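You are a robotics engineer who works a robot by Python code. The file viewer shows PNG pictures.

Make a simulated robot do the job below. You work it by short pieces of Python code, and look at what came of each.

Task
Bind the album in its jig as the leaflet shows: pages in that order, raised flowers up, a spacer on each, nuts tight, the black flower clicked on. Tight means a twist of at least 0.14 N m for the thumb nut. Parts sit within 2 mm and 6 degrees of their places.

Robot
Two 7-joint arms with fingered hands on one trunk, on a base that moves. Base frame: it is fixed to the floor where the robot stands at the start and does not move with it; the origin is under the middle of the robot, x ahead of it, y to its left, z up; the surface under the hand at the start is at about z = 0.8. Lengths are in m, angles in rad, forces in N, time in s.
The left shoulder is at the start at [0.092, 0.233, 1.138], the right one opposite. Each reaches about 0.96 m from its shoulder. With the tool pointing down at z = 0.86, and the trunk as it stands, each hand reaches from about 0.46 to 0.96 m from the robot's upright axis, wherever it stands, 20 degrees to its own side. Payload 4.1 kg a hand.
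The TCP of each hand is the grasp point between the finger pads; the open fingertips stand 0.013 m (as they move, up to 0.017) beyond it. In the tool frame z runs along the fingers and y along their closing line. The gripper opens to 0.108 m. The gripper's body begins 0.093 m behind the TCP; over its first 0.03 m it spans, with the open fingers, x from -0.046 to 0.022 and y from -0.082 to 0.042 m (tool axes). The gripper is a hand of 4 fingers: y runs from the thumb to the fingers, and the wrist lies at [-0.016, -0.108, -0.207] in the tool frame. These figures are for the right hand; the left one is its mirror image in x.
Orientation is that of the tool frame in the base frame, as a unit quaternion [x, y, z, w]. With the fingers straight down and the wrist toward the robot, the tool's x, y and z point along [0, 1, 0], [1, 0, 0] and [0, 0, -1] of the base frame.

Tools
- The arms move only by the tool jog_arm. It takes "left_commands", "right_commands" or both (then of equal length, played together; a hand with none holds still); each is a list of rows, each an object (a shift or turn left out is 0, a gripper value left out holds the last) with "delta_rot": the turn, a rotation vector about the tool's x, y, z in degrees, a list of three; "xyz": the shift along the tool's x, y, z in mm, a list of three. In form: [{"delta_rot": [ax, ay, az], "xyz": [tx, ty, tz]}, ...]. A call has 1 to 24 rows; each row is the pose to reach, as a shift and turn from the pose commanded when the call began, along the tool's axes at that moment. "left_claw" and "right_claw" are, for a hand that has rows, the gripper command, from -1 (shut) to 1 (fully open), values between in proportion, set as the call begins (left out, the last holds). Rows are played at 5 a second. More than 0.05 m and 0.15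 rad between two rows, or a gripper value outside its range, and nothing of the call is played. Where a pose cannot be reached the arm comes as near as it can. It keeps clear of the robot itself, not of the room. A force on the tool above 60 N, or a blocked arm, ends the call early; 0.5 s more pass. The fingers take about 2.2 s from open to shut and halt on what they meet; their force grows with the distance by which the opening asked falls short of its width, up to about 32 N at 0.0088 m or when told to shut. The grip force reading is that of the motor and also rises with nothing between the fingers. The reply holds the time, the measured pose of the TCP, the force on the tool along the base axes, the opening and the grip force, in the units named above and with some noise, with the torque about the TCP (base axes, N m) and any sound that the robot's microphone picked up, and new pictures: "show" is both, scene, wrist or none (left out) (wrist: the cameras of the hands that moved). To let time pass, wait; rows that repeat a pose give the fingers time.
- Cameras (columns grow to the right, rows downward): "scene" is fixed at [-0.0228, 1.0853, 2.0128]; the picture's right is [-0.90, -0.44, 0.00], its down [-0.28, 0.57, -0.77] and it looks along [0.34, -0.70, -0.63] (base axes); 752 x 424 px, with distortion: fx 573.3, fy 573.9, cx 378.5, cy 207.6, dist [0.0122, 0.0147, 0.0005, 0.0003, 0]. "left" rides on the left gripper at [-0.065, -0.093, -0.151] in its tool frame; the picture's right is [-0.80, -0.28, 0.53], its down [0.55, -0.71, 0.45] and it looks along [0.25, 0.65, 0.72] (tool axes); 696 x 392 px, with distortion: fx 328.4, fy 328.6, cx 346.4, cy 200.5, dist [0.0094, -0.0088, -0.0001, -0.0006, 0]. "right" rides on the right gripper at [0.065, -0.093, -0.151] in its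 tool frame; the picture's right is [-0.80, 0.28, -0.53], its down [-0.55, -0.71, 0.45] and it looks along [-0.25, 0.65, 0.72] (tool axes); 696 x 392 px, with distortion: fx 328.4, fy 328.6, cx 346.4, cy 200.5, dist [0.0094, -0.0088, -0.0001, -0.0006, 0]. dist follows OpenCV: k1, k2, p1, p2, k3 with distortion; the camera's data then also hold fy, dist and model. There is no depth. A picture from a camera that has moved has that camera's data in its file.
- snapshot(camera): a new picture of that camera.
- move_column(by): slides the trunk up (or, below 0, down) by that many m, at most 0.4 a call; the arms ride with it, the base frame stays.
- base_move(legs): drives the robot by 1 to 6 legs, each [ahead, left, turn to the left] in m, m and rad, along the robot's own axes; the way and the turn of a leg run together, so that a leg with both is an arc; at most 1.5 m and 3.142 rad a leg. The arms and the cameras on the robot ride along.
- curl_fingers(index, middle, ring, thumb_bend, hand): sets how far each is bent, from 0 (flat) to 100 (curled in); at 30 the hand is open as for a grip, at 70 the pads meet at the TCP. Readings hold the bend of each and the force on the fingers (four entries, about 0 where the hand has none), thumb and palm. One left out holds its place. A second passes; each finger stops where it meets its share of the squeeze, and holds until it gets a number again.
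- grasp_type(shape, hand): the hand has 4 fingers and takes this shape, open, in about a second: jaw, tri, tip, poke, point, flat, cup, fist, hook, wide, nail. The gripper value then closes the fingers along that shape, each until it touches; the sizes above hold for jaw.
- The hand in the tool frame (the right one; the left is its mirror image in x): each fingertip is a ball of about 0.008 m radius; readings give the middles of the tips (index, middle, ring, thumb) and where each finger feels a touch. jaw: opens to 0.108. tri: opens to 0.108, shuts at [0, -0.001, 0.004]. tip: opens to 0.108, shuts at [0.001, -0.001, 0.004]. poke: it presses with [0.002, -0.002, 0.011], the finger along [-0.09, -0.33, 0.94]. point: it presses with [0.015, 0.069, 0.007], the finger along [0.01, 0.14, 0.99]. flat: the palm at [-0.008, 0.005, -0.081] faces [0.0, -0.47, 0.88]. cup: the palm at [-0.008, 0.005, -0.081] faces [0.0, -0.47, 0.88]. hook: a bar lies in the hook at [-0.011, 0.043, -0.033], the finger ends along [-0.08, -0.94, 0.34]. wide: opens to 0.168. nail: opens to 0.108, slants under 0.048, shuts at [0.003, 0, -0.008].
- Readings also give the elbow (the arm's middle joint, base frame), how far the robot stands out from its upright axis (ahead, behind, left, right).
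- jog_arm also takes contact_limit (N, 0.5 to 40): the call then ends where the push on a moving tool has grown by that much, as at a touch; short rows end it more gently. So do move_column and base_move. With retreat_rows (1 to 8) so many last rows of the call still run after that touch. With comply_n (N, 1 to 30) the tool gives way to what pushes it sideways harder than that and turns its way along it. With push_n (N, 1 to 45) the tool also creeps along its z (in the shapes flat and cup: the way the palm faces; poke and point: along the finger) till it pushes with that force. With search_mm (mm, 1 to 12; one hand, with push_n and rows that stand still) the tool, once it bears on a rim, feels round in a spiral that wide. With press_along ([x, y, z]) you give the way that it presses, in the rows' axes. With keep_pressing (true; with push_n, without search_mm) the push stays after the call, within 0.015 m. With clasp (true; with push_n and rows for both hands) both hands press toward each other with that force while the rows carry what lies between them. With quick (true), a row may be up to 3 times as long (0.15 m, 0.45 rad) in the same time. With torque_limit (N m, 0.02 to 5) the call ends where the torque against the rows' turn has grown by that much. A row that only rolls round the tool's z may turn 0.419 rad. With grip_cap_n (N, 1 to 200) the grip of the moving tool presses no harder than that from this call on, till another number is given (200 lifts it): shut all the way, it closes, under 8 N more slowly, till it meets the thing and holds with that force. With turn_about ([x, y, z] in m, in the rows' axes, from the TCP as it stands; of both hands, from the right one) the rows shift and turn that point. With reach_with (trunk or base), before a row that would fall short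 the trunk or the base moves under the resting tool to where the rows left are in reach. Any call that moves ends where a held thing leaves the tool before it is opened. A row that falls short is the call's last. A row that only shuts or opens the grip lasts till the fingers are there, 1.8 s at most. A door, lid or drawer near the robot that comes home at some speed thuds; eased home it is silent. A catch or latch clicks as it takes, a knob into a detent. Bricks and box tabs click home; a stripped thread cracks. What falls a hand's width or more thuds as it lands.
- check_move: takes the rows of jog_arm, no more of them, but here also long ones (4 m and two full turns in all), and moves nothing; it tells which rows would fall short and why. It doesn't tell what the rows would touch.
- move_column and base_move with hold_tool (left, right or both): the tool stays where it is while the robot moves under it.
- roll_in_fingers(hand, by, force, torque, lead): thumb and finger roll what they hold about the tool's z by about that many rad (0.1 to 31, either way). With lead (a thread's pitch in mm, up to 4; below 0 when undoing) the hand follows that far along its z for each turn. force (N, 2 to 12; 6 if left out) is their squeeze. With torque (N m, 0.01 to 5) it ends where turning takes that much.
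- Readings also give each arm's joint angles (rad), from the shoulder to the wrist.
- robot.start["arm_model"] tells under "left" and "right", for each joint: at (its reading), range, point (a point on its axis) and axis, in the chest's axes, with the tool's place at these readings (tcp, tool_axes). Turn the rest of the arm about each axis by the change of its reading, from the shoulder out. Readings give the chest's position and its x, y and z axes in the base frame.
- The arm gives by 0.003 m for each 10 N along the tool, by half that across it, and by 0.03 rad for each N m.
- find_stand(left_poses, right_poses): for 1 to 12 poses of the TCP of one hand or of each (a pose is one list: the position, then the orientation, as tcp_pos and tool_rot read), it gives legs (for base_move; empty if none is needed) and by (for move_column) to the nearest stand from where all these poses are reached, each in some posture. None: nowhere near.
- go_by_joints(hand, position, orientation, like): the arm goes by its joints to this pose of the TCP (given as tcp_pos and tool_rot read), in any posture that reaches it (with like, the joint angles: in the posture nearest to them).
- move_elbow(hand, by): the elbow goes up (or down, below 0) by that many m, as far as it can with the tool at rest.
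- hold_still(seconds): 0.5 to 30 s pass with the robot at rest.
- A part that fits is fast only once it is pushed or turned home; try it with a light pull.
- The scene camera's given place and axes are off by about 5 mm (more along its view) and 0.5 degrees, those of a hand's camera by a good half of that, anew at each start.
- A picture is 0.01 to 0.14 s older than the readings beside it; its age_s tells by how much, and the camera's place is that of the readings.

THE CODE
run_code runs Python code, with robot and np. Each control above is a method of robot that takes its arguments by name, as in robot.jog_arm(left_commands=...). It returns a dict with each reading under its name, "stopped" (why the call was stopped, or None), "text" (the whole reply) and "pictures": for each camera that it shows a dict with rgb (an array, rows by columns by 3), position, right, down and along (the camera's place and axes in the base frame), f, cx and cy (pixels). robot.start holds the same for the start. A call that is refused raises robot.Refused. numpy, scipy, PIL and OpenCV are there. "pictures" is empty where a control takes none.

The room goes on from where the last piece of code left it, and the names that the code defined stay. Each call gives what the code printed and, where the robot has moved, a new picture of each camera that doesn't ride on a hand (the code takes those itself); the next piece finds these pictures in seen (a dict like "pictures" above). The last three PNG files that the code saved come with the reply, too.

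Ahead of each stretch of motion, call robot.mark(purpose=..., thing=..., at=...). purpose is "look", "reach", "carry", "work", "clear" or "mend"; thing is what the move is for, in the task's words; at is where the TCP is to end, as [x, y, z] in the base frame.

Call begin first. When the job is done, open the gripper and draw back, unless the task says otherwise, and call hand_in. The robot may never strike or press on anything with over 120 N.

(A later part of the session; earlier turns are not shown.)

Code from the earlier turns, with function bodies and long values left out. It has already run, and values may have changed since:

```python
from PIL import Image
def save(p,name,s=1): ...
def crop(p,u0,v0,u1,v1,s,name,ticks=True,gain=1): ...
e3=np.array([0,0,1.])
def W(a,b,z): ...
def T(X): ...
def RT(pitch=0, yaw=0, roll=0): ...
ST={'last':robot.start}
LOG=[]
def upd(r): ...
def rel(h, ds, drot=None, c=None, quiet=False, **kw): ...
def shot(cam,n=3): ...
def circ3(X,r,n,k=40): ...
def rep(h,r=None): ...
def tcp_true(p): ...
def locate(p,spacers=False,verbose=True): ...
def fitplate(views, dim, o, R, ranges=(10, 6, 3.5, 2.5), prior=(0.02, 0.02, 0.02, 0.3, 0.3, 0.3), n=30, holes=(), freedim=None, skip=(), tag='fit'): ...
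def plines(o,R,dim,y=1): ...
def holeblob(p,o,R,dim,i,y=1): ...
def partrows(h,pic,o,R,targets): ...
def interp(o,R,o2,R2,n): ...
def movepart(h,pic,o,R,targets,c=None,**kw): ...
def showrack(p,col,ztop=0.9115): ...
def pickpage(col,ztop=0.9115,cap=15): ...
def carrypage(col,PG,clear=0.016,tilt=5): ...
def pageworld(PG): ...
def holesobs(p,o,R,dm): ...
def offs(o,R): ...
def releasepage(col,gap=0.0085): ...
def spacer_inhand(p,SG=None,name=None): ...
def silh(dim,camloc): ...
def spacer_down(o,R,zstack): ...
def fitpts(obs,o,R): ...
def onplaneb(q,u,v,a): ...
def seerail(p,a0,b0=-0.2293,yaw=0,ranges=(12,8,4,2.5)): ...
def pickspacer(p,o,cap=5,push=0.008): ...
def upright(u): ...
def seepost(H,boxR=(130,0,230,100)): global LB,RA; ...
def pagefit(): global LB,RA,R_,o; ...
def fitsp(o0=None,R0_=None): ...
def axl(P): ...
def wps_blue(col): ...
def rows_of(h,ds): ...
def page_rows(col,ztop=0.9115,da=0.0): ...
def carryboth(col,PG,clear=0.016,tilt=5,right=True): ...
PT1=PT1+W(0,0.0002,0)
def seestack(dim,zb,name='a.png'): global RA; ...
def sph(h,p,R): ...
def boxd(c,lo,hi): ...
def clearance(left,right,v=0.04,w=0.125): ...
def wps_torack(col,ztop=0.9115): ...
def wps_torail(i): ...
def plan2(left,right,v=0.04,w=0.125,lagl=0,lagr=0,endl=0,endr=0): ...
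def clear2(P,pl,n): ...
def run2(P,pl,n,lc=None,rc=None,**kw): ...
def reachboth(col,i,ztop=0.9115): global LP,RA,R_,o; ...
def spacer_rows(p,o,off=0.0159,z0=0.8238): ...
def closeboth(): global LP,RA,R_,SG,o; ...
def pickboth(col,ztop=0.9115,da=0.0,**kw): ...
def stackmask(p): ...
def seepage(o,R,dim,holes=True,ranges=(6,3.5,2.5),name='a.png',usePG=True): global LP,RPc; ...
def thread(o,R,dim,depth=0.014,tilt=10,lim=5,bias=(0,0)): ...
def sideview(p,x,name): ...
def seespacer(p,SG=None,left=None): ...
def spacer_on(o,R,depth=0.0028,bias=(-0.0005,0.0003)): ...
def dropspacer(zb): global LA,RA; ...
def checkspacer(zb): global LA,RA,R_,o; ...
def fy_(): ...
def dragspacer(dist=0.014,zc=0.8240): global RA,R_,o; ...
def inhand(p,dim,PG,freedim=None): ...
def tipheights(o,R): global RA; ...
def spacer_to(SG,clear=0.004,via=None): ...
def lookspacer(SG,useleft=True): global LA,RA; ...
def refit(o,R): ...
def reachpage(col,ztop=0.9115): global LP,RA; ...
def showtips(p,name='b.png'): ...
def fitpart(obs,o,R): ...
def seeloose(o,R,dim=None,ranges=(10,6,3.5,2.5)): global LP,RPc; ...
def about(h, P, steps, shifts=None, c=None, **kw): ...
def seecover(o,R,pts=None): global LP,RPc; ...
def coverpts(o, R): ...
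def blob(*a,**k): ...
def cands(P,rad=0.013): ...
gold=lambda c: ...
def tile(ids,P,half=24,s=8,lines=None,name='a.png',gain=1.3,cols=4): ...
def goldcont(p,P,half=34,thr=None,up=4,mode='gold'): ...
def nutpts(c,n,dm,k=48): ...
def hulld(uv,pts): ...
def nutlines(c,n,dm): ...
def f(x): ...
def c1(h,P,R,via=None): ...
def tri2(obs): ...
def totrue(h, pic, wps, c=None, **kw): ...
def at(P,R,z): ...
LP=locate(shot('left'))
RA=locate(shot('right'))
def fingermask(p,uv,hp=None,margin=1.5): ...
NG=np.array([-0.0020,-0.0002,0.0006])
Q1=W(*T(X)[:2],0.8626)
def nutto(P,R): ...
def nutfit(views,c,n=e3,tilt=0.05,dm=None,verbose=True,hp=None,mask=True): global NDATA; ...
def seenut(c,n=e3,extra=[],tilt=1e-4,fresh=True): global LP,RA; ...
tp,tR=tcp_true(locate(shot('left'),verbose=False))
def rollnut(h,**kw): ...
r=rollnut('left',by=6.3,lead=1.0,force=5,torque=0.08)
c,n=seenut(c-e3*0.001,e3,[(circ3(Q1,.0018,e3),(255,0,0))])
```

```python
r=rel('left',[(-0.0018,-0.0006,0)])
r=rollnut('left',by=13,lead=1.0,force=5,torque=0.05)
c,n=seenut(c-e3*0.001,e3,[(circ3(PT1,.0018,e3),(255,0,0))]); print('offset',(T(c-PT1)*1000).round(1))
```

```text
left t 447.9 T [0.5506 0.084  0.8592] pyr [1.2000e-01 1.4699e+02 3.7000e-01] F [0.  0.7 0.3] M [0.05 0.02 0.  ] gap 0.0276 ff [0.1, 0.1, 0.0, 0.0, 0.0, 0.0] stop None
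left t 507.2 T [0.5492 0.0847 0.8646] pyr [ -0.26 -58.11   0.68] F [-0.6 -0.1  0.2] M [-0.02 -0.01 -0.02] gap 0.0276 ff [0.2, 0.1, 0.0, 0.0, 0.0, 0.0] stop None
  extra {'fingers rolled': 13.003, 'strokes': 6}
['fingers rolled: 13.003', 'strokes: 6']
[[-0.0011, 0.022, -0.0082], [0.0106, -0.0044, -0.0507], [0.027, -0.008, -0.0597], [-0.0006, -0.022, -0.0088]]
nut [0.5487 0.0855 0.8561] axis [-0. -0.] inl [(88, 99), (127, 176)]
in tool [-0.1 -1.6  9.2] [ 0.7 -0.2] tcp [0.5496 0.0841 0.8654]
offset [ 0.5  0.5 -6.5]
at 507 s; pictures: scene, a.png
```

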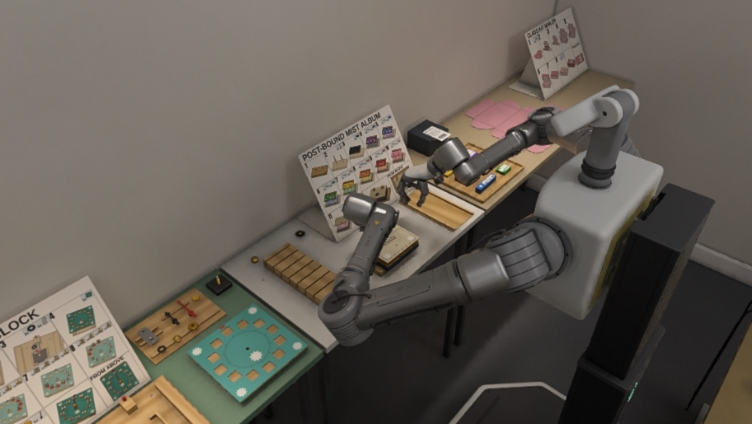

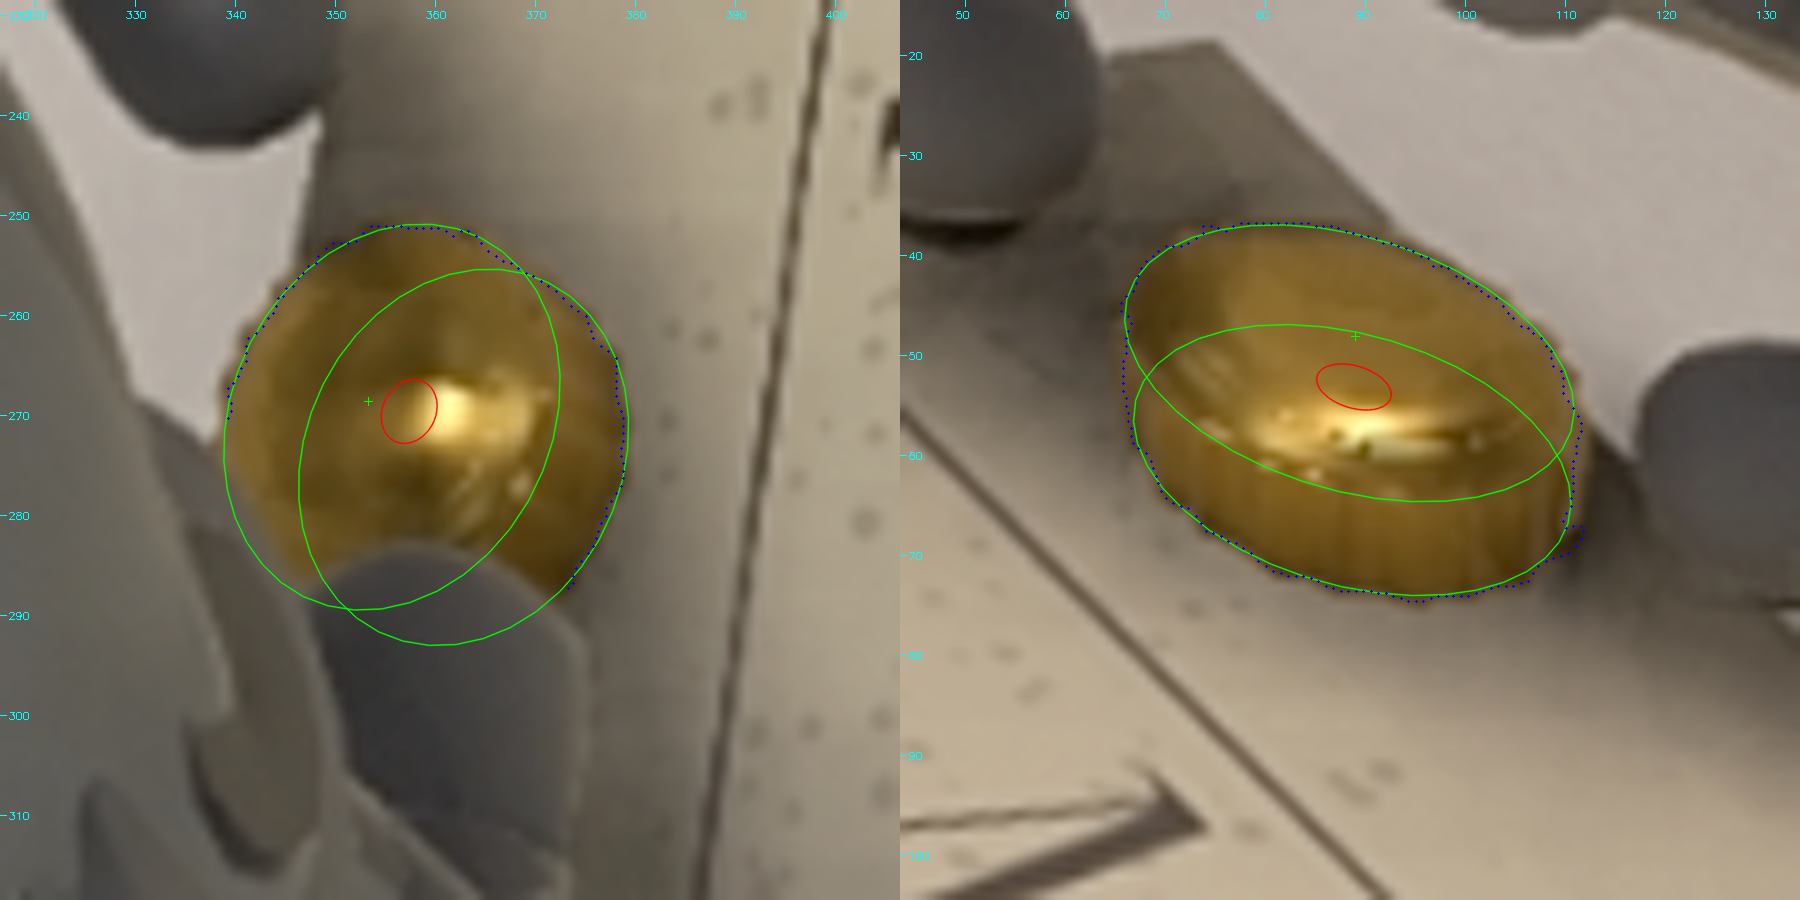

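```python
import inspect
rep('left'); print(ST['last']['left_fingertips'])
c1,n1=seenut(W(0.5487,0.0855,0.8561))
Image.fromarray(np.vstack([LP['rgb'],RA['rgb']]).astype(np.uint8)).resize((1392,1568),Image.BICUBIC).save('b.png')
for l in LOG[-4:]:
    print(l['text'][:1500]); print('----')
```

```text
left t 507.2 T [0.5492 0.0847 0.8646] pyr [ -0.26 -58.11   0.68] F [-0.6 -0.1  0.2] M [-0.02 -0.01 -0.02] gap 0.0276 ff [0.2, 0.1, 0.0, 0.0, 0.0, 0.0] stop None
  extra {'fingers rolled': 13.003, 'strokes': 6}
[[-0.0011, 0.022, -0.0082], [0.0106, -0.0044, -0.0507], [0.027, -0.008, -0.0597], [-0.0006, -0.022, -0.0088]]
nut [0.5487 0.0855 0.8561] axis [-0. -0.] inl [(90, 100), (124, 177)]
in tool [-0.2 -1.6  9.2] [ 0.7 -0.2] tcp [0.5496 0.0841 0.8654]
t: 427.4
left_tcp_pos: [0.5544, -0.0589, 0.8583]
left_tool_rot: [0.931, 0.365, -0.004, -0.001]
left_contact_force: [-0.2, -0.4, 2.1]
left_mean force: [-0.38, 0.3, 0.49]
left_moment: [0.02, -0.01, 0.01]
left_finger_gap: 0.0175
left_finger_force: 5.4
left_shape: nail
left_bend: [71.0, 99.0, 100.0, 29.0]
left_finger forces: [4.5, 0.0, 0.1, 0.0, 4.7, 0.0]
left_fingertips: [[-0.0029, 0.0173, -0.0081], [0.0088, -0.0029, -0.061], [0.0265, -0.005, -0.0697], [-0.001, -0.0156, -0.0087]]
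left_touch: [[-0.0012, 0.011, -0.008], -, -, [-0.0023, -0.0102, -0.008]]
left_joint angles: [0.895, 0.834, -1.223, 2.019, 0.602, -1.047, 0.934]
left_elbow: [0.4118, 0.3625, 1.0811]
right_tcp_pos: [0.4997, -0.2482, 0.8987]
right_tool_rot: [0.711, 0.704, -0.001, 0.002]
right_contact_force: [-0.4, 0.6, 0.3]
right_mean force: [-0.17, -0.2, -0.04]
right_moment: [-0.01, 0.0, 0.01]
right_finger_gap: 0.0227
right_finger_force: 0.1
right_shape: tri
right_bend: [61.0, 61.0, 95.0, 62.0]
right_finger forces: [0.1, 0.1, 0.0, 0.0, 0.1, 0.0]
right_fingertips: [[0.0094, 0.02, 0.0039], [-0.01, 0.0199, 0.004], [-0.0267, -0.0076, -0.0599], [-0.0001, -0.0202, 0.0039]]
right_joint angles: [0.967, 0.878, -1.258, 2.126, 0.538, -1.271, 1.286]
right_elbow: [0.1776, -0.5285, 1.1081]
left joints allow a turn about the tool's z of: [3.665, -2.094]
trunk travel left (down, up): [-0.726, 0.214]
robot x, y, heading: [-0.0554, 0.0137, -0.268]
stands out: [0.671, 0.289, 0.527, 0.533]
chest position: [-0.0525, 0.014, 1.219]
chest axes: 
----
t: 447.2
left_tcp_pos: [0.5527, -0.0605, 0.858]
left_tool_rot: [-0.357, 0.934, -0.001, -0.002]
left_contact_force: [0.0, 0.4, -0.3]
left_mean force: [-0.24, -0.09, -0.09]
left_moment: [0.01, 0.02, -0.01]
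left_finger_gap: 0.0276
left_finger_force: 0.1
left_shape: nail
left_bend: [68.0, 93.0, 95.0, 29.0]
left_finger forces: [0.1, 0.1, 0.0, 0.0, 0.0, 0.0]
left_fingertips: [[-0.0011, 0.022, -0.0082], [0.0088, -0.0042, -0.0525], [0.027, -0.008, -0.0597], [-0.0006, -0.022, -0.0088]]
left_joint angles: [1.265, 0.37, -1.26, 1.25, 1.667, -2.018, -2.555]
left_elbow: [0.4526, 0.1509, 1.1326]
right_tcp_pos: [0.4996, -0.2489, 0.8986]
right_tool_rot: [0.71, 0.705, -0.001, 0.002]
right_contact_force: [0.4, -0.4, -0.7]
right_mean force: [-0.05, 0.03, 0.27]
right_moment: [-0.02, 0.0, 0.03]
right_finger_gap: 0.0227
right_finger_force: 0.1
right_shape: tri
right_bend: [61.0, 61.0, 95.0, 62.0]
right_finger forces: [0.0, 0.1, 0.0, 0.1, 0.0, 0.0]
right_fingertips: [[0.0094, 0.02, 0.0039], [-0.01, 0.0199, 0.004], [-0.0267, -0.0076, -0.0599], [-0.0001, -0.0202, 0.0039]]
right_joint angles: [0.967, 0.878, -1.258, 2.129, 0.536, -1.271, 1.288]
right_elbow: [0.1776, -0.5285, 1.1081]
trunk travel left (down, up): [-0.726, 0.214]
robot x, y, heading: [-0.0554, 0.0137, -0.268]
stands out: [0.755, 0.289, 0.331, 0.534]
chest position: [-0.0524, 0.0141, 1.2201]
chest axes: [[0.9652, -0.2614, -0.0047], [0.2614, 0.9652, 0.0008], [0.0044, -0.002, 1.0]]
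fingers rolled: 6.301
strokes: 3
----
t: 447.9
left_tcp_pos: [0.5514, -0.0625, 0.8571]
left_tool_rot: [-0.357, 0.934, -0.001, -0.002]
left_contact_force: [0.2, 0.7, 0.3]
left_moment: [0.05, 0.01, 0.0]
left_finger_gap: 0.0276
left_finger_force: 0.1
left_shape: nail
left_bend: [68.0, 93.0, 95.0, 29.0]
left_finger forces: [0.1, 0.1, 0.0, 0.0, 0.0, 0.0]
left_fingertips: [[-0.0011, 0.022, -0.0082], [0.0086, -0.0041, -0.0507], [0.027, -0.008, -0.0597], [-0.0006, -0.022, -0.0088]]
left_joint angles: [1.288, 0.38, -1.297, 1.262, 1.702, -1.99, -2.548]
left_elbow: [0.4561, 0.1497, 1.1361]
right_tcp_pos: [0.4997, -0.2489, 0.8987]
right_tool_rot: [0.71, 0.705, -0.001, 0.002]
right_contact_force: [-0.1, -0.7, 0.1]
right_moment: [0.0, -0.01, 0.01]
right_finger_gap: 0.0227
right_finger_force: 0.0
right_shape: tri
right_bend: [61.0, 61.0, 95.0, 62.0]
right_finger forces: [0.0, 0.0, 0.1, 0.0, 0.0, 0.0]
right_fingertips: [[0.0094, 0.02, 0.0039], [-0.01, 0.0199, 0.004], [-0.0267, -0.0076, -0.0599], [-0.0001, -0.0202, 0.0039]]
right_joint angles: [0.97, 0.88, -1.257, 2.131, 0.539, -1.274, 1.288]
right_elbow: [0.1776, -0.5285, 1.1081]
left joints allow a turn about the tool's z of: [0.524, -4.363]
trunk travel left (down, up): [-0.726, 0.214]
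robot x, y, heading: [-0.0554, 0.0137, -0.268]
stands out: [0.754, 0.289, 0.332, 0.534]
chest position: [-0.0524, 0.0131, 1.2176]
chest axes: [[0.9652, -0.2614, -0.0048], [0.2614, 0.9652, 0.0008], [0.0044, -0.0021, 1.0]]
----
t: 507.2
left_tcp_pos: [0.5516, -0.0616, 0.8638]
left_tool_rot: [0.989, 0.146, 0.005, -0.002]
left_contact_force: [-0.1, -0.6, 0.4]
left_mean force: [-0.57, 0.03, 0.16]
left_moment: [-0.02, 0.0, -0.02]
left_finger_gap: 0.0276
left_finger_force: 0.0
left_shape: nail
left_bend: [68.0, 93.0, 95.0, 28.0]
left_finger forces: [0.2, 0.1, 0.0, 0.0, 0.0, 0.0]
left_fingertips: [[-0.0011, 0.022, -0.0082], [0.0106, -0.0044, -0.0507], [0.027, -0.008, -0.0597], [-0.0006, -0.022, -0.0088]]
left_joint angles: [0.794, 0.777, -0.96, 1.962, 0.967, -1.042, 0.192]
left_elbow: [0.3928, 0.36, 1.0458]
right_tcp_pos: [0.4998, -0.2482, 0.8987]
right_tool_rot: [0.71, 0.704, -0.002, 0.003]
right_contact_force: [-0.3, -0.3, 0.3]
right_mean force: [-0.23, 0.12, 0.06]
right_moment: [-0.03, 0.01, -0.01]
right_finger_gap: 0.0227
right_finger_force: 0.1
right_shape: tri
right_bend: [61.0, 61.0, 95.0, 62.0]
right_finger forces: [0.1, 0.1, 0.0, 0.1, 0.0, 0.0]
right_fingertips: [[0.0094, 0.02, 0.0039], [-0.01, 0.0199, 0.004], [-0.0267, -0.0076, -0.0599], [-0.0001, -0.0202, 0.0039]]
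right_joint angles: [0.97, 0.878, -1.258, 2.129, 0.541, -1.272, 1.286]
right_elbow: [0.1783, -0.5301, 1.1057]
trunk travel left (down, up): [-0.724, 0.216]
robot x, y, heading: [-0.0554, 0.0137, -0.268]
stands out: [0.671, 0.289, 0.528, 0.533]
chest position: [-0.0525, 0.0152, 1.2171]
chest axes: [[0.9652, -0.2614, -0.0042], [0.2614, 0.9652, 0.0], [0.0041, -0.0011, 1.0]]
fingers rolled: 13.003
strokes: 6
----
at 507 s; pictures: a.png, b.png
```

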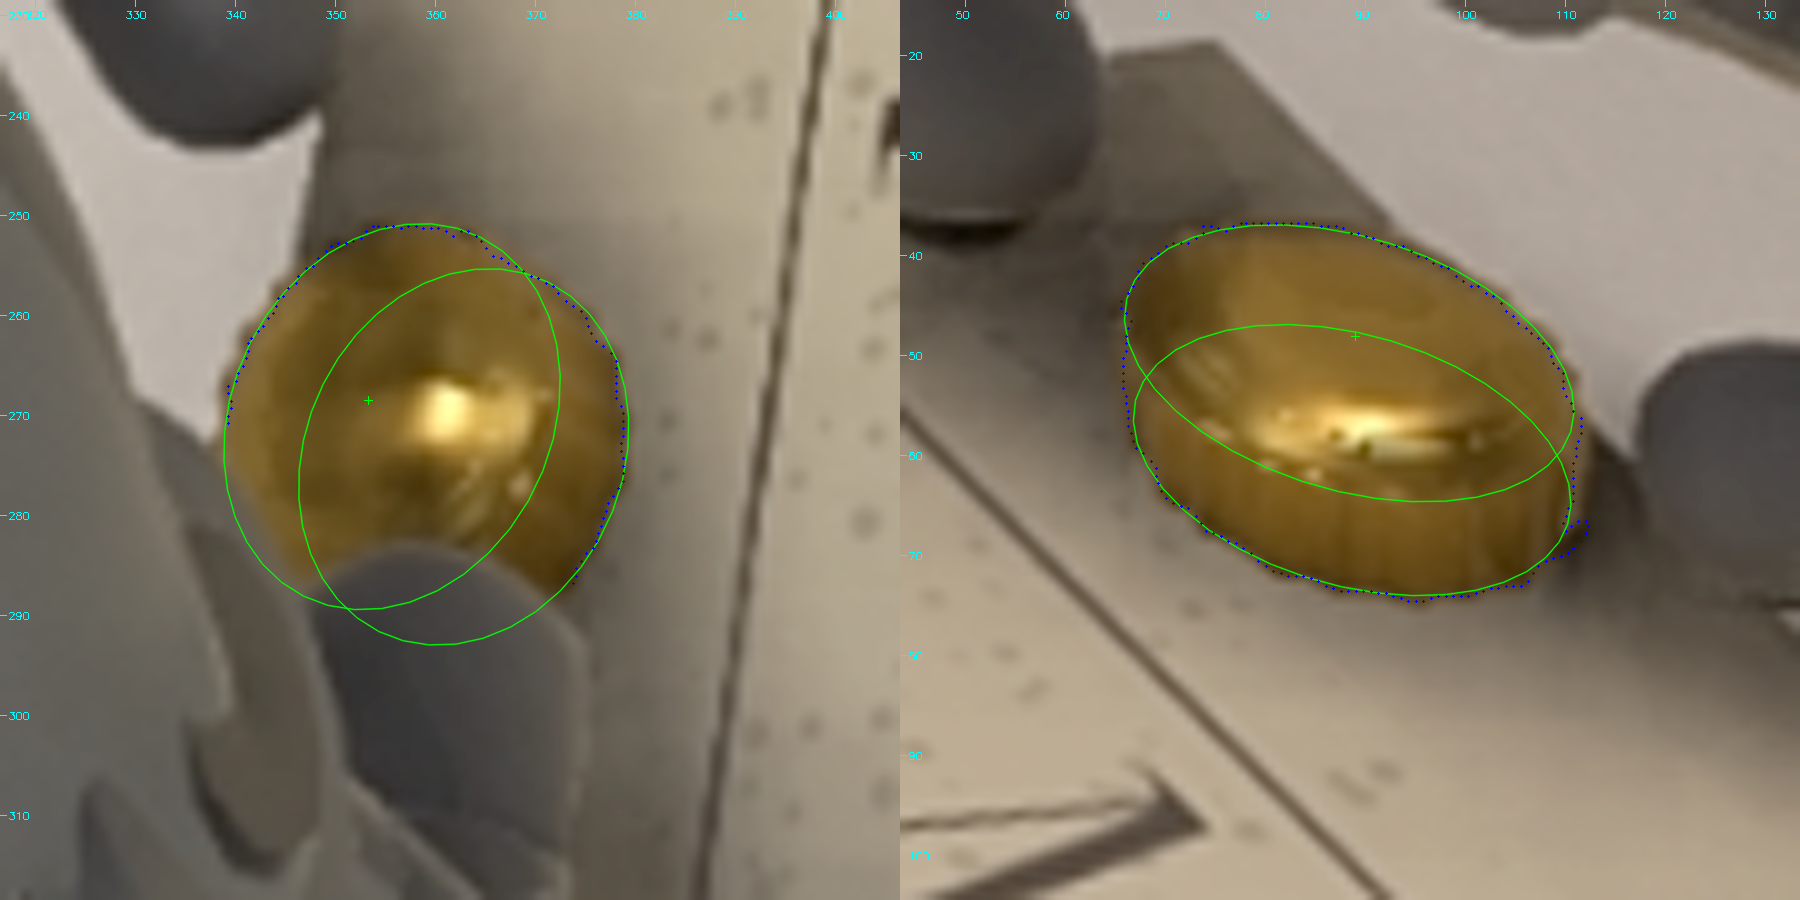

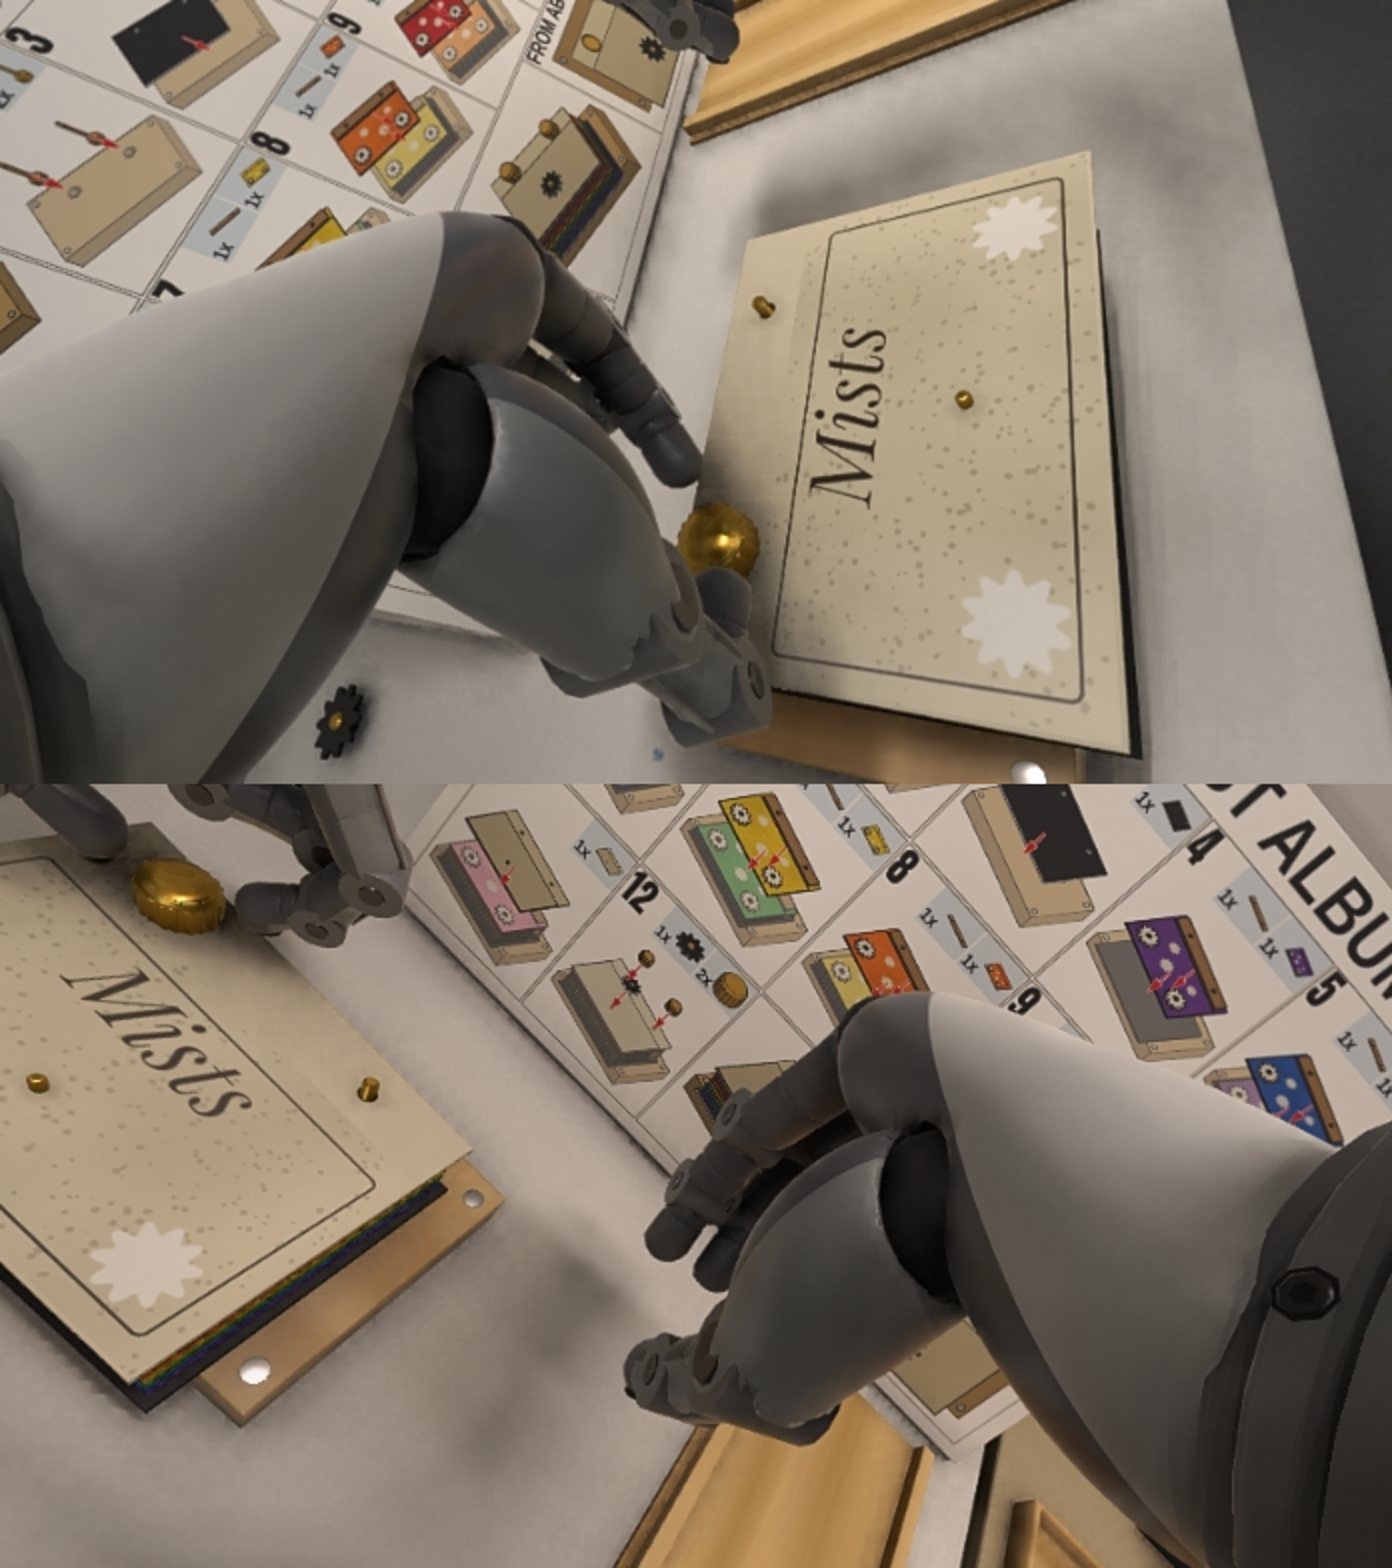

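```python
tp,tR=tcp_true(LP)
R=RT(0,-58,0)
q,_=at(c1,R,0.8563)
robot.mark(purpose='work',thing='thumb nut on the left post',at=[float(v) for v in q])
mid=q.copy(); mid[2]=0.861
r=totrue('left',LP,[(mid,R),(q,R),(q,R)],contact_limit=2.0)
c1,n1=seenut(c1)
print(r['left_fingertips'],r.get('left_touch'))
```

```text
left t 508.5 T [0.5512 0.0862 0.8566] pyr [  0.47 -58.4   -0.19] F [0.6 0.8 2.1] M [ 0.06 -0.03  0.02] gap 0.0278 ff [0.0, 0.1, 0.0, 0.1, 0.1, 0.0] stop stopped in row 3 (left hand): the force on the tool changed by as much as was asked; the commanded pose now lies on the row's line, as far along as the tool got
  extra {'stopped in row 3 (left hand)': "the force on the tool changed by as much as was asked; the commanded pose now lies on the row's line, as far along as the tool got"}
nut [0.5482 0.0848 0.8562] axis [-0. -0.] inl [(82, 103), (122, 186)]
in tool [-1.9 -0.4  1.2] [-0.1  0.4] tcp [0.55   0.0855 0.8574]
[[-0.0018, 0.0223, -0.0085], [0.0106, -0.0044, -0.0507], [0.027, -0.008, -0.0597], [-0.0006, -0.022, -0.0088]] None
at 509 s; pictures: scene, a.png
```

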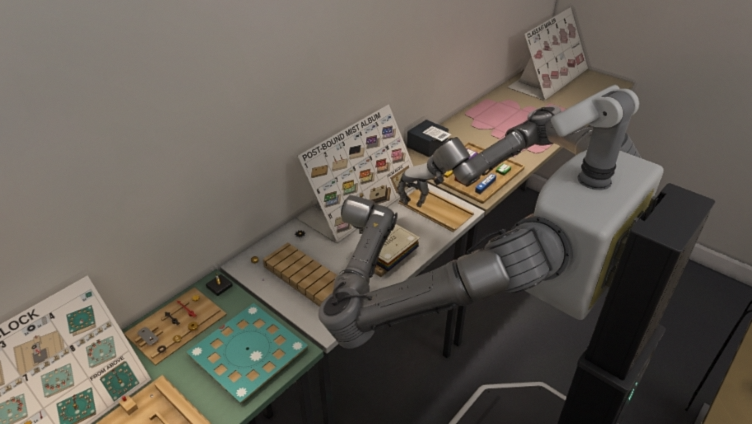

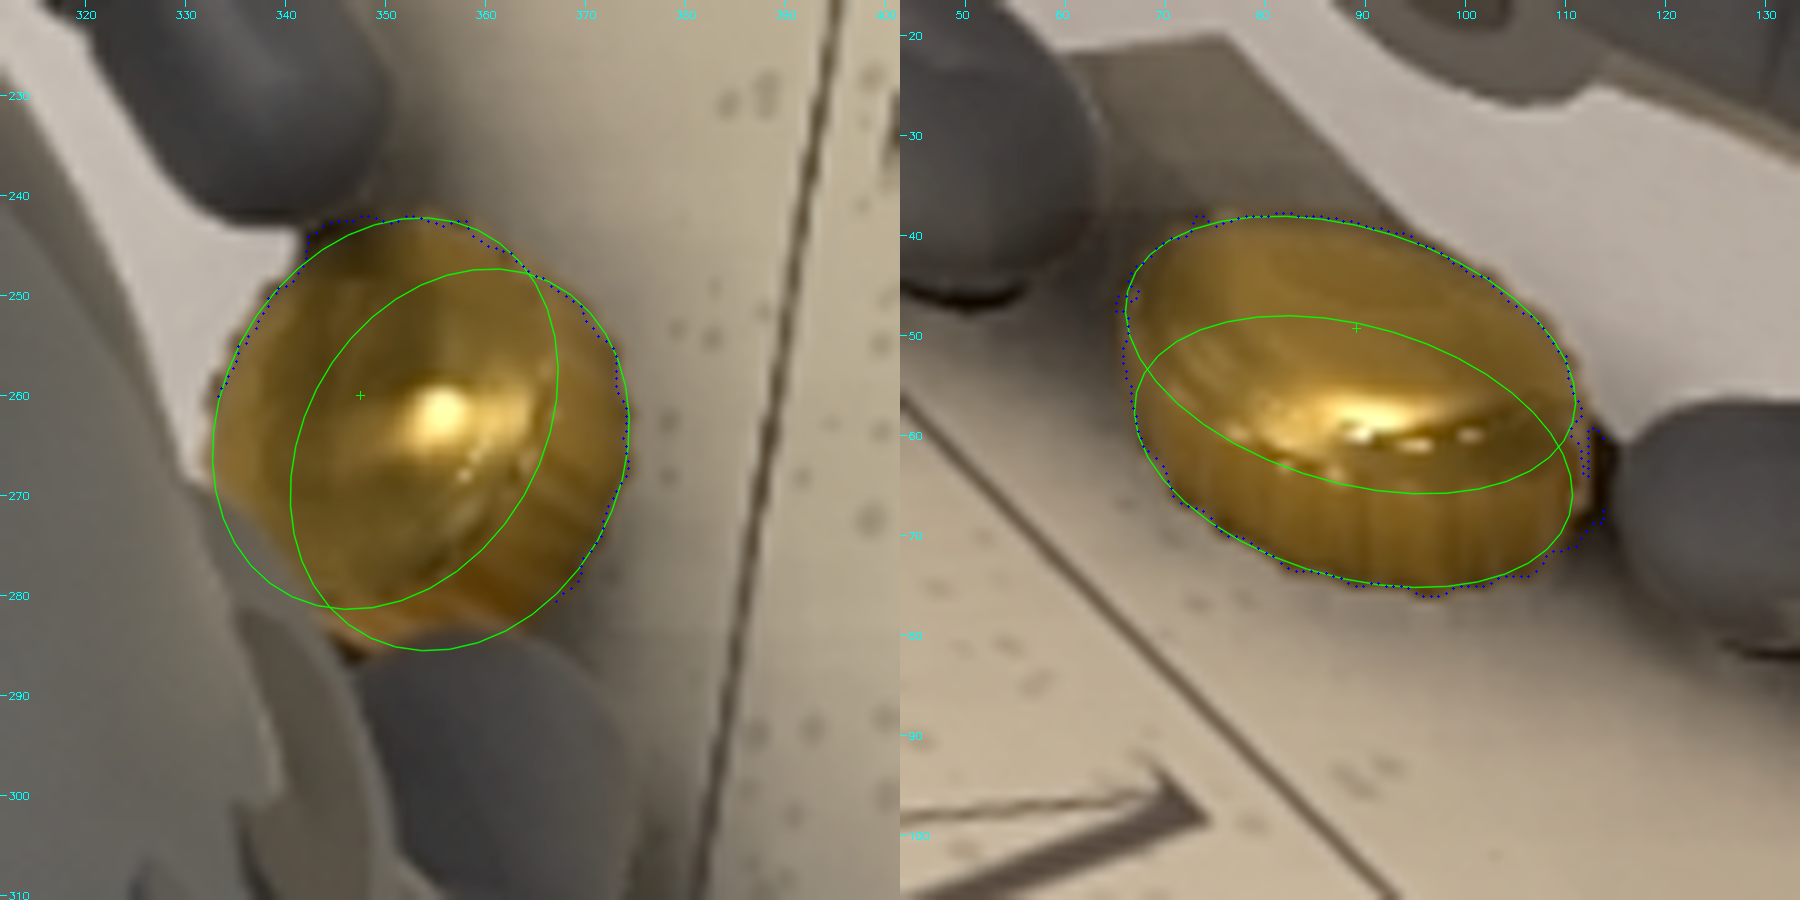

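```python
r=rel('left',[(0,0,0.0006)]*4,c=-1,grip_cap_n=14)
print(r['left_fingertips'],r.get('left_touch'))
print([l for l in r['text'].split('\n') if 'allow' in l])
c1,n1=seenut(c1)
```

```text
left t 510.5 T [0.5512 0.0866 0.8562] pyr [  0.49 -58.4   -0.21] F [0.6 0.5 0.8] M [ 0.01 -0.02  0.  ] gap 0.0166 ff [11.7, 0.1, 0.1, 0.0, 12.4, 0.1] stop None
  extra {'left_touch': [[-0.0024, 0.0109, -0.0083], None, None, [-0.0023, -0.0094, -0.0089]]}
[[-0.0022, 0.0161, -0.0078], [0.0087, -0.004, -0.0571], [0.0273, -0.0071, -0.0649], [-0.0016, -0.0149, -0.0081]] [[-0.0024, 0.0109, -0.0083], None, None, [-0.0023, -0.0094, -0.0089]]
["left joints allow a turn about the tool's z of: [3.316, -1.571]"]
nut [0.5479 0.0845 0.8561] axis [-0. -0.] inl [(60, 80), (89, 108)]
in tool [-2.6 -0.2  0.7] [-0.2  0.5] tcp [0.5502 0.0857 0.8568]
at 512 s; pictures: scene, a.png
```

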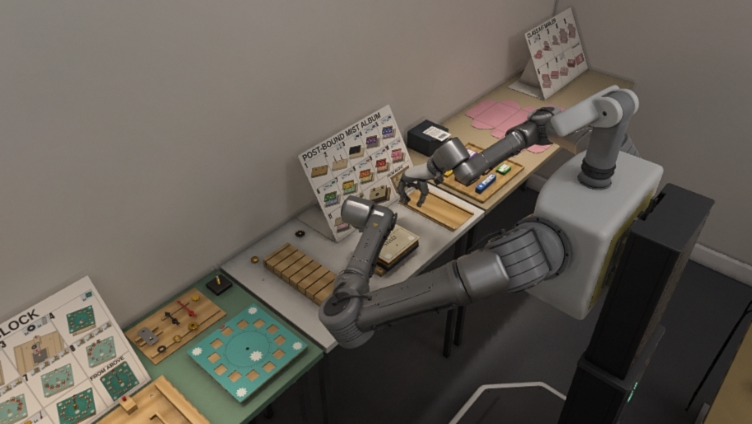

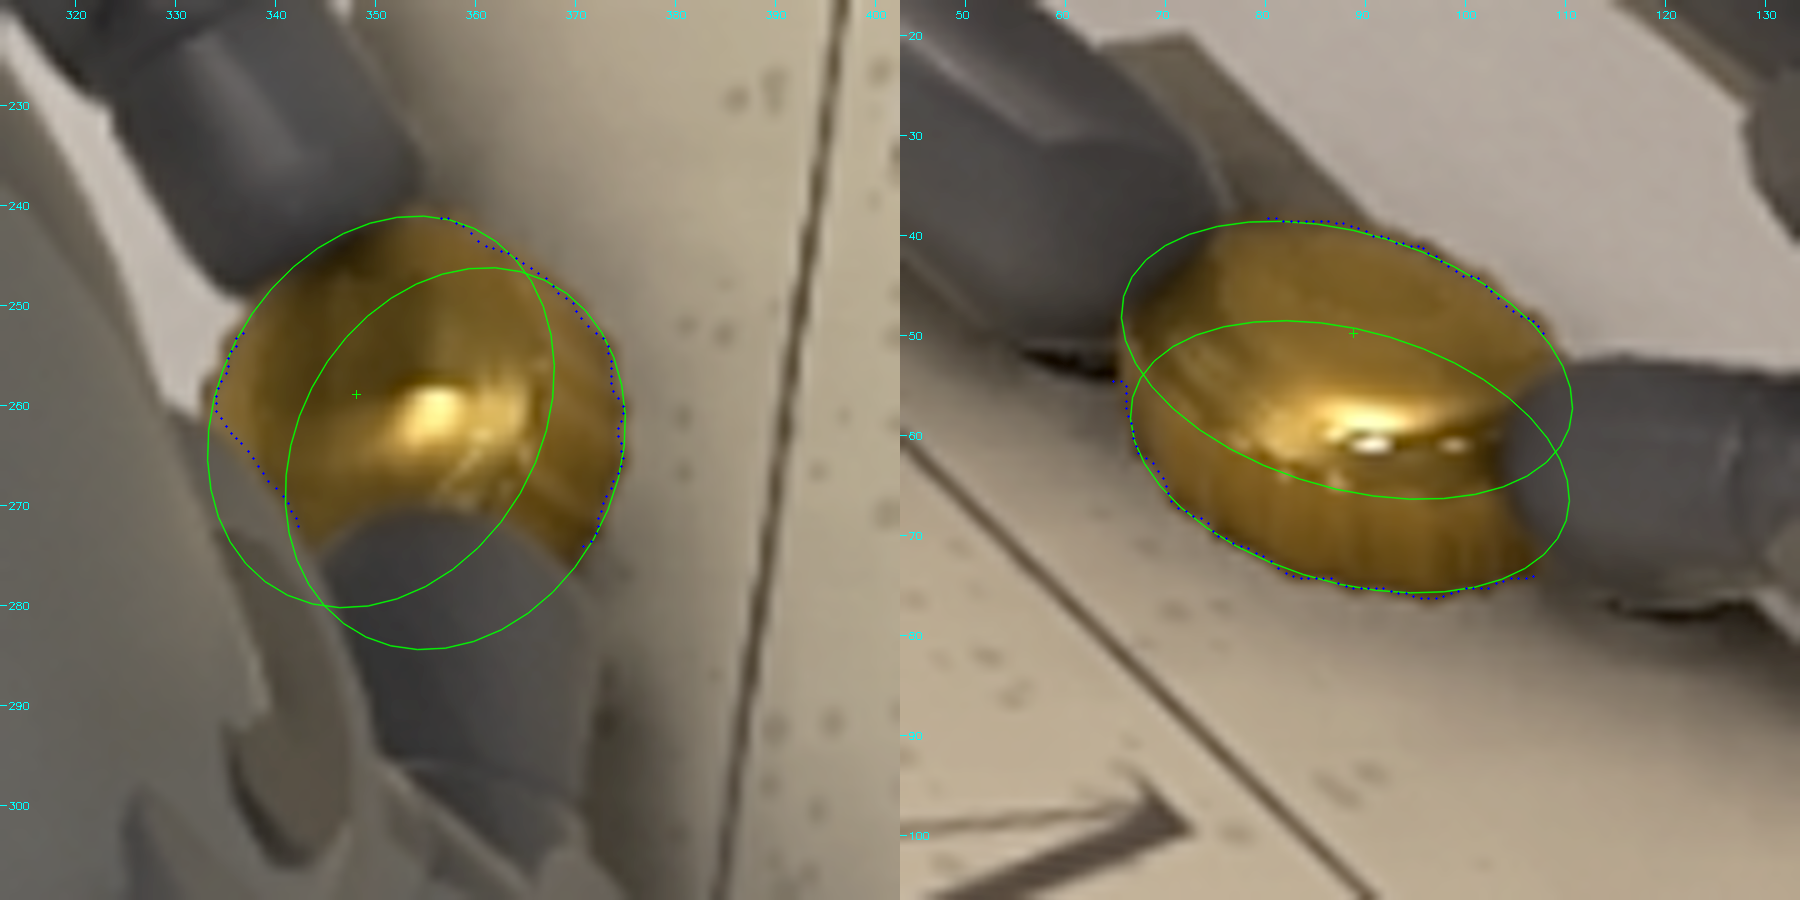

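```python
def twist(h,deg,step,piv,dz=0.0,hold=0,c=None,**kw):
    n=int(np.ceil(abs(deg)/step)); rows=[{'delta_rot':[0,0,deg*(i+1)/n],'xyz':[0,0,dz*(i+1)/n]} for i in range(n)]
    rows+= [rows[-1]]*hold
    a={h+'_commands':rows,'turn_about':[float(piv[0]),float(piv[1]),0.0]}
    if c is not None: a[h+'_claw']=c
    r=upd(robot.jog_arm(**a,**kw)); rep(h)
    print([l for l in r['text'].split('\n') if not l.startswith(('left_','right','t:','trunk','robot','stands','chest'))])
    return r
r=twist('left',72,6,(-0.0023,0.0002),torque_limit=0.12)
print(r['left_fingertips'])
c1,n1=seenut(c1)
```

```text
left t 514.6 T [0.5518 0.0845 0.8576] pyr [   0.49 -130.3     0.45] F [1.7 0.5 0.8] M [-0.03 -0.03  0.01] gap 0.0153 ff [12.0, 0.0, 0.0, 0.0, 14.0, 0.0] stop None
  extra {'left_touch': [[-0.0018, 0.0104, -0.008], None, None, [-0.0005, -0.0097, -0.0069]]}
["left joints allow a turn about the tool's z of: [2.094, -2.967]"]
[[-0.0022, 0.0161, -0.0078], [0.0092, -0.0026, -0.0632], [0.0269, -0.0047, -0.0709], [-0.0017, -0.0163, -0.0089]]
Traceback (most recent call last):
  File "code291", line 11, in <module>
    c1,n1=seenut(c1)
          ~~~~~~^^^^
  File "code281", line 17, in seenut
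    c,n=nutfit([LP,RA],c,n,tilt); ims=[]
        ~~~~~~^^^^^^^^^^^^^^^^^^
  File "code281", line 5, in nutfit
    ct=goldcont(p,c+n*0.005,half=40,thr=GT); data.append((C_(p),ct[fingermask(p,ct,hp)] if mask else ct))
  File "code269", line 10, in goldcont
    c=max(cs,key=lambda c:cv2.pointPolygonTest(c,(float(c0[0]),float(c0[1])),True))[:,0].astype(float)
      ~~~^^^^^^^^^^^^^^^^^^^^^^^^^^^^^^^^^^^^^^^^^^^^^^^^^^^^^^^^^^^^^^^^^^^^^^^^^^
ValueError: max() iterable argument is empty
at 515 s; pictures: scene
```

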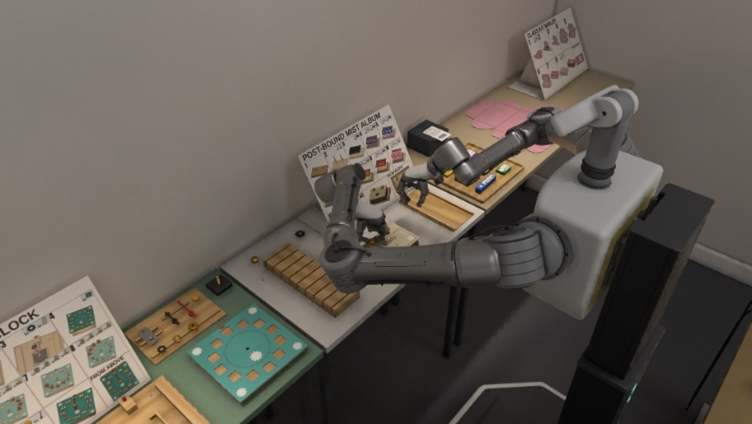

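```python
Image.fromarray(np.vstack([LP['rgb'],RA['rgb']]).astype(np.uint8)).resize((1392,1568),Image.BICUBIC).save('b.png')
print(ST['last']['text'])
```

```text
t: 514.6
left_tcp_pos: [0.5519, -0.0629, 0.8569]
left_tool_rot: [0.884, -0.467, 0.002, 0.006]
left_contact_force: [1.8, 0.0, 0.8]
left_moment: [-0.04, -0.02, 0.01]
left_finger_gap: 0.0153
left_finger_force: 13.9
left_shape: nail
left_bend: [71.0, 100.0, 100.0, 28.0]
left_finger forces: [12.0, 0.0, 0.0, 0.0, 14.0, 0.0]
left_fingertips: [[-0.0022, 0.0161, -0.0078], [0.0092, -0.0026, -0.0632], [0.0269, -0.0047, -0.0709], [-0.0017, -0.0163, -0.0089]]
left_touch: [[-0.0018, 0.0104, -0.008], -, -, [-0.0005, -0.0097, -0.0069]]
left_joint angles: [1.058, 0.611, -0.977, 1.435, 1.829, -1.482, -1.368]
left_elbow: [0.45, 0.2673, 1.095]
right_tcp_pos: [0.5001, -0.2482, 0.8986]
right_tool_rot: [0.71, 0.704, -0.002, 0.003]
right_contact_force: [-0.2, 0.3, -0.1]
right_moment: [-0.02, -0.02, 0.01]
right_finger_gap: 0.0227
right_finger_force: 0.1
right_shape: tri
right_bend: [61.0, 61.0, 95.0, 62.0]
right_finger forces: [0.0, 0.1, 0.1, 0.0, 0.0, 0.1]
right_fingertips: [[0.0094, 0.02, 0.0039], [-0.01, 0.0199, 0.004], [-0.0267, -0.0076, -0.0599], [-0.0001, -0.0202, 0.0039]]
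right_joint angles: [0.969, 0.88, -1.258, 2.131, 0.539, -1.274, 1.288]
right_elbow: [0.1807, -0.5277, 1.1032]
left joints allow a turn about the tool's z of: [2.094, -2.967]
trunk travel left (down, up): [-0.724, 0.216]
robot x, y, heading: [-0.0554, 0.0137, -0.266]
stands out: [0.754, 0.289, 0.454, 0.533]
chest position: [-0.0521, 0.0146, 1.2177]
chest axes: [[0.9653, -0.2612, -0.005], [0.2613, 0.9653, 0.0], [0.0048, -0.0014, 1.0]]
at 515 s; pictures: b.png
```

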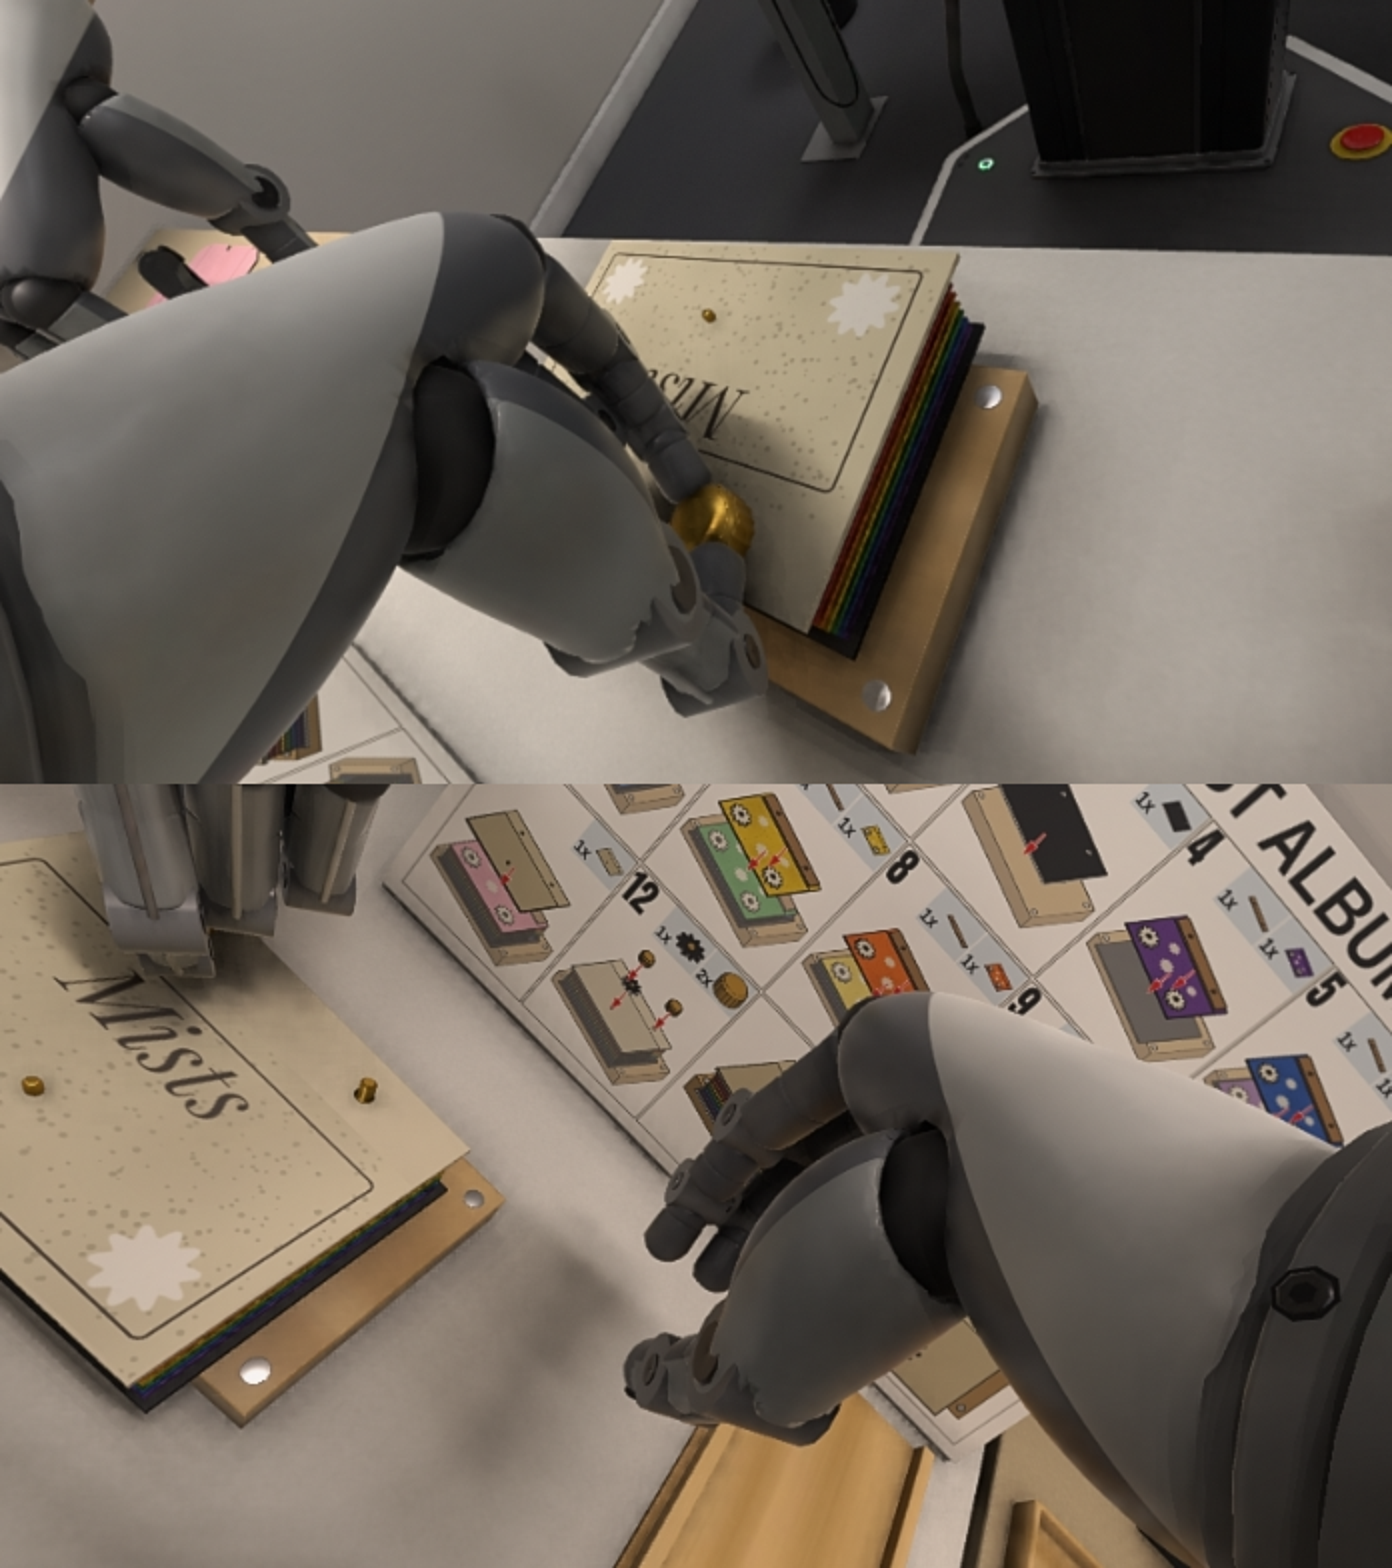

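```python
r=twist('left',80,8,(-0.002,0.0002),torque_limit=0.12)
LP=locate(shot('left'),verbose=False); RA=locate(shot('right'),verbose=False)
Image.fromarray(np.vstack([LP['rgb'],RA['rgb']]).astype(np.uint8)).resize((1392,1568),Image.BICUBIC).save('b.png')
```

```text
left t 517.2 T [0.5492 0.081  0.8576] pyr [ -0.21 149.44   0.47] F [1.  3.6 2.3] M [-0.03 -0.01  0.04] gap 0.0153 ff [13.9, 0.1, 0.0, 0.0, 13.4, 0.0] stop None
  extra {'left_touch': [[-0.0024, 0.0109, -0.0077], None, None, [-0.0009, -0.0105, -0.0082]]}
["left joints allow a turn about the tool's z of: [0.698, -2.269]"]
at 517 s; pictures: scene, b.png
```

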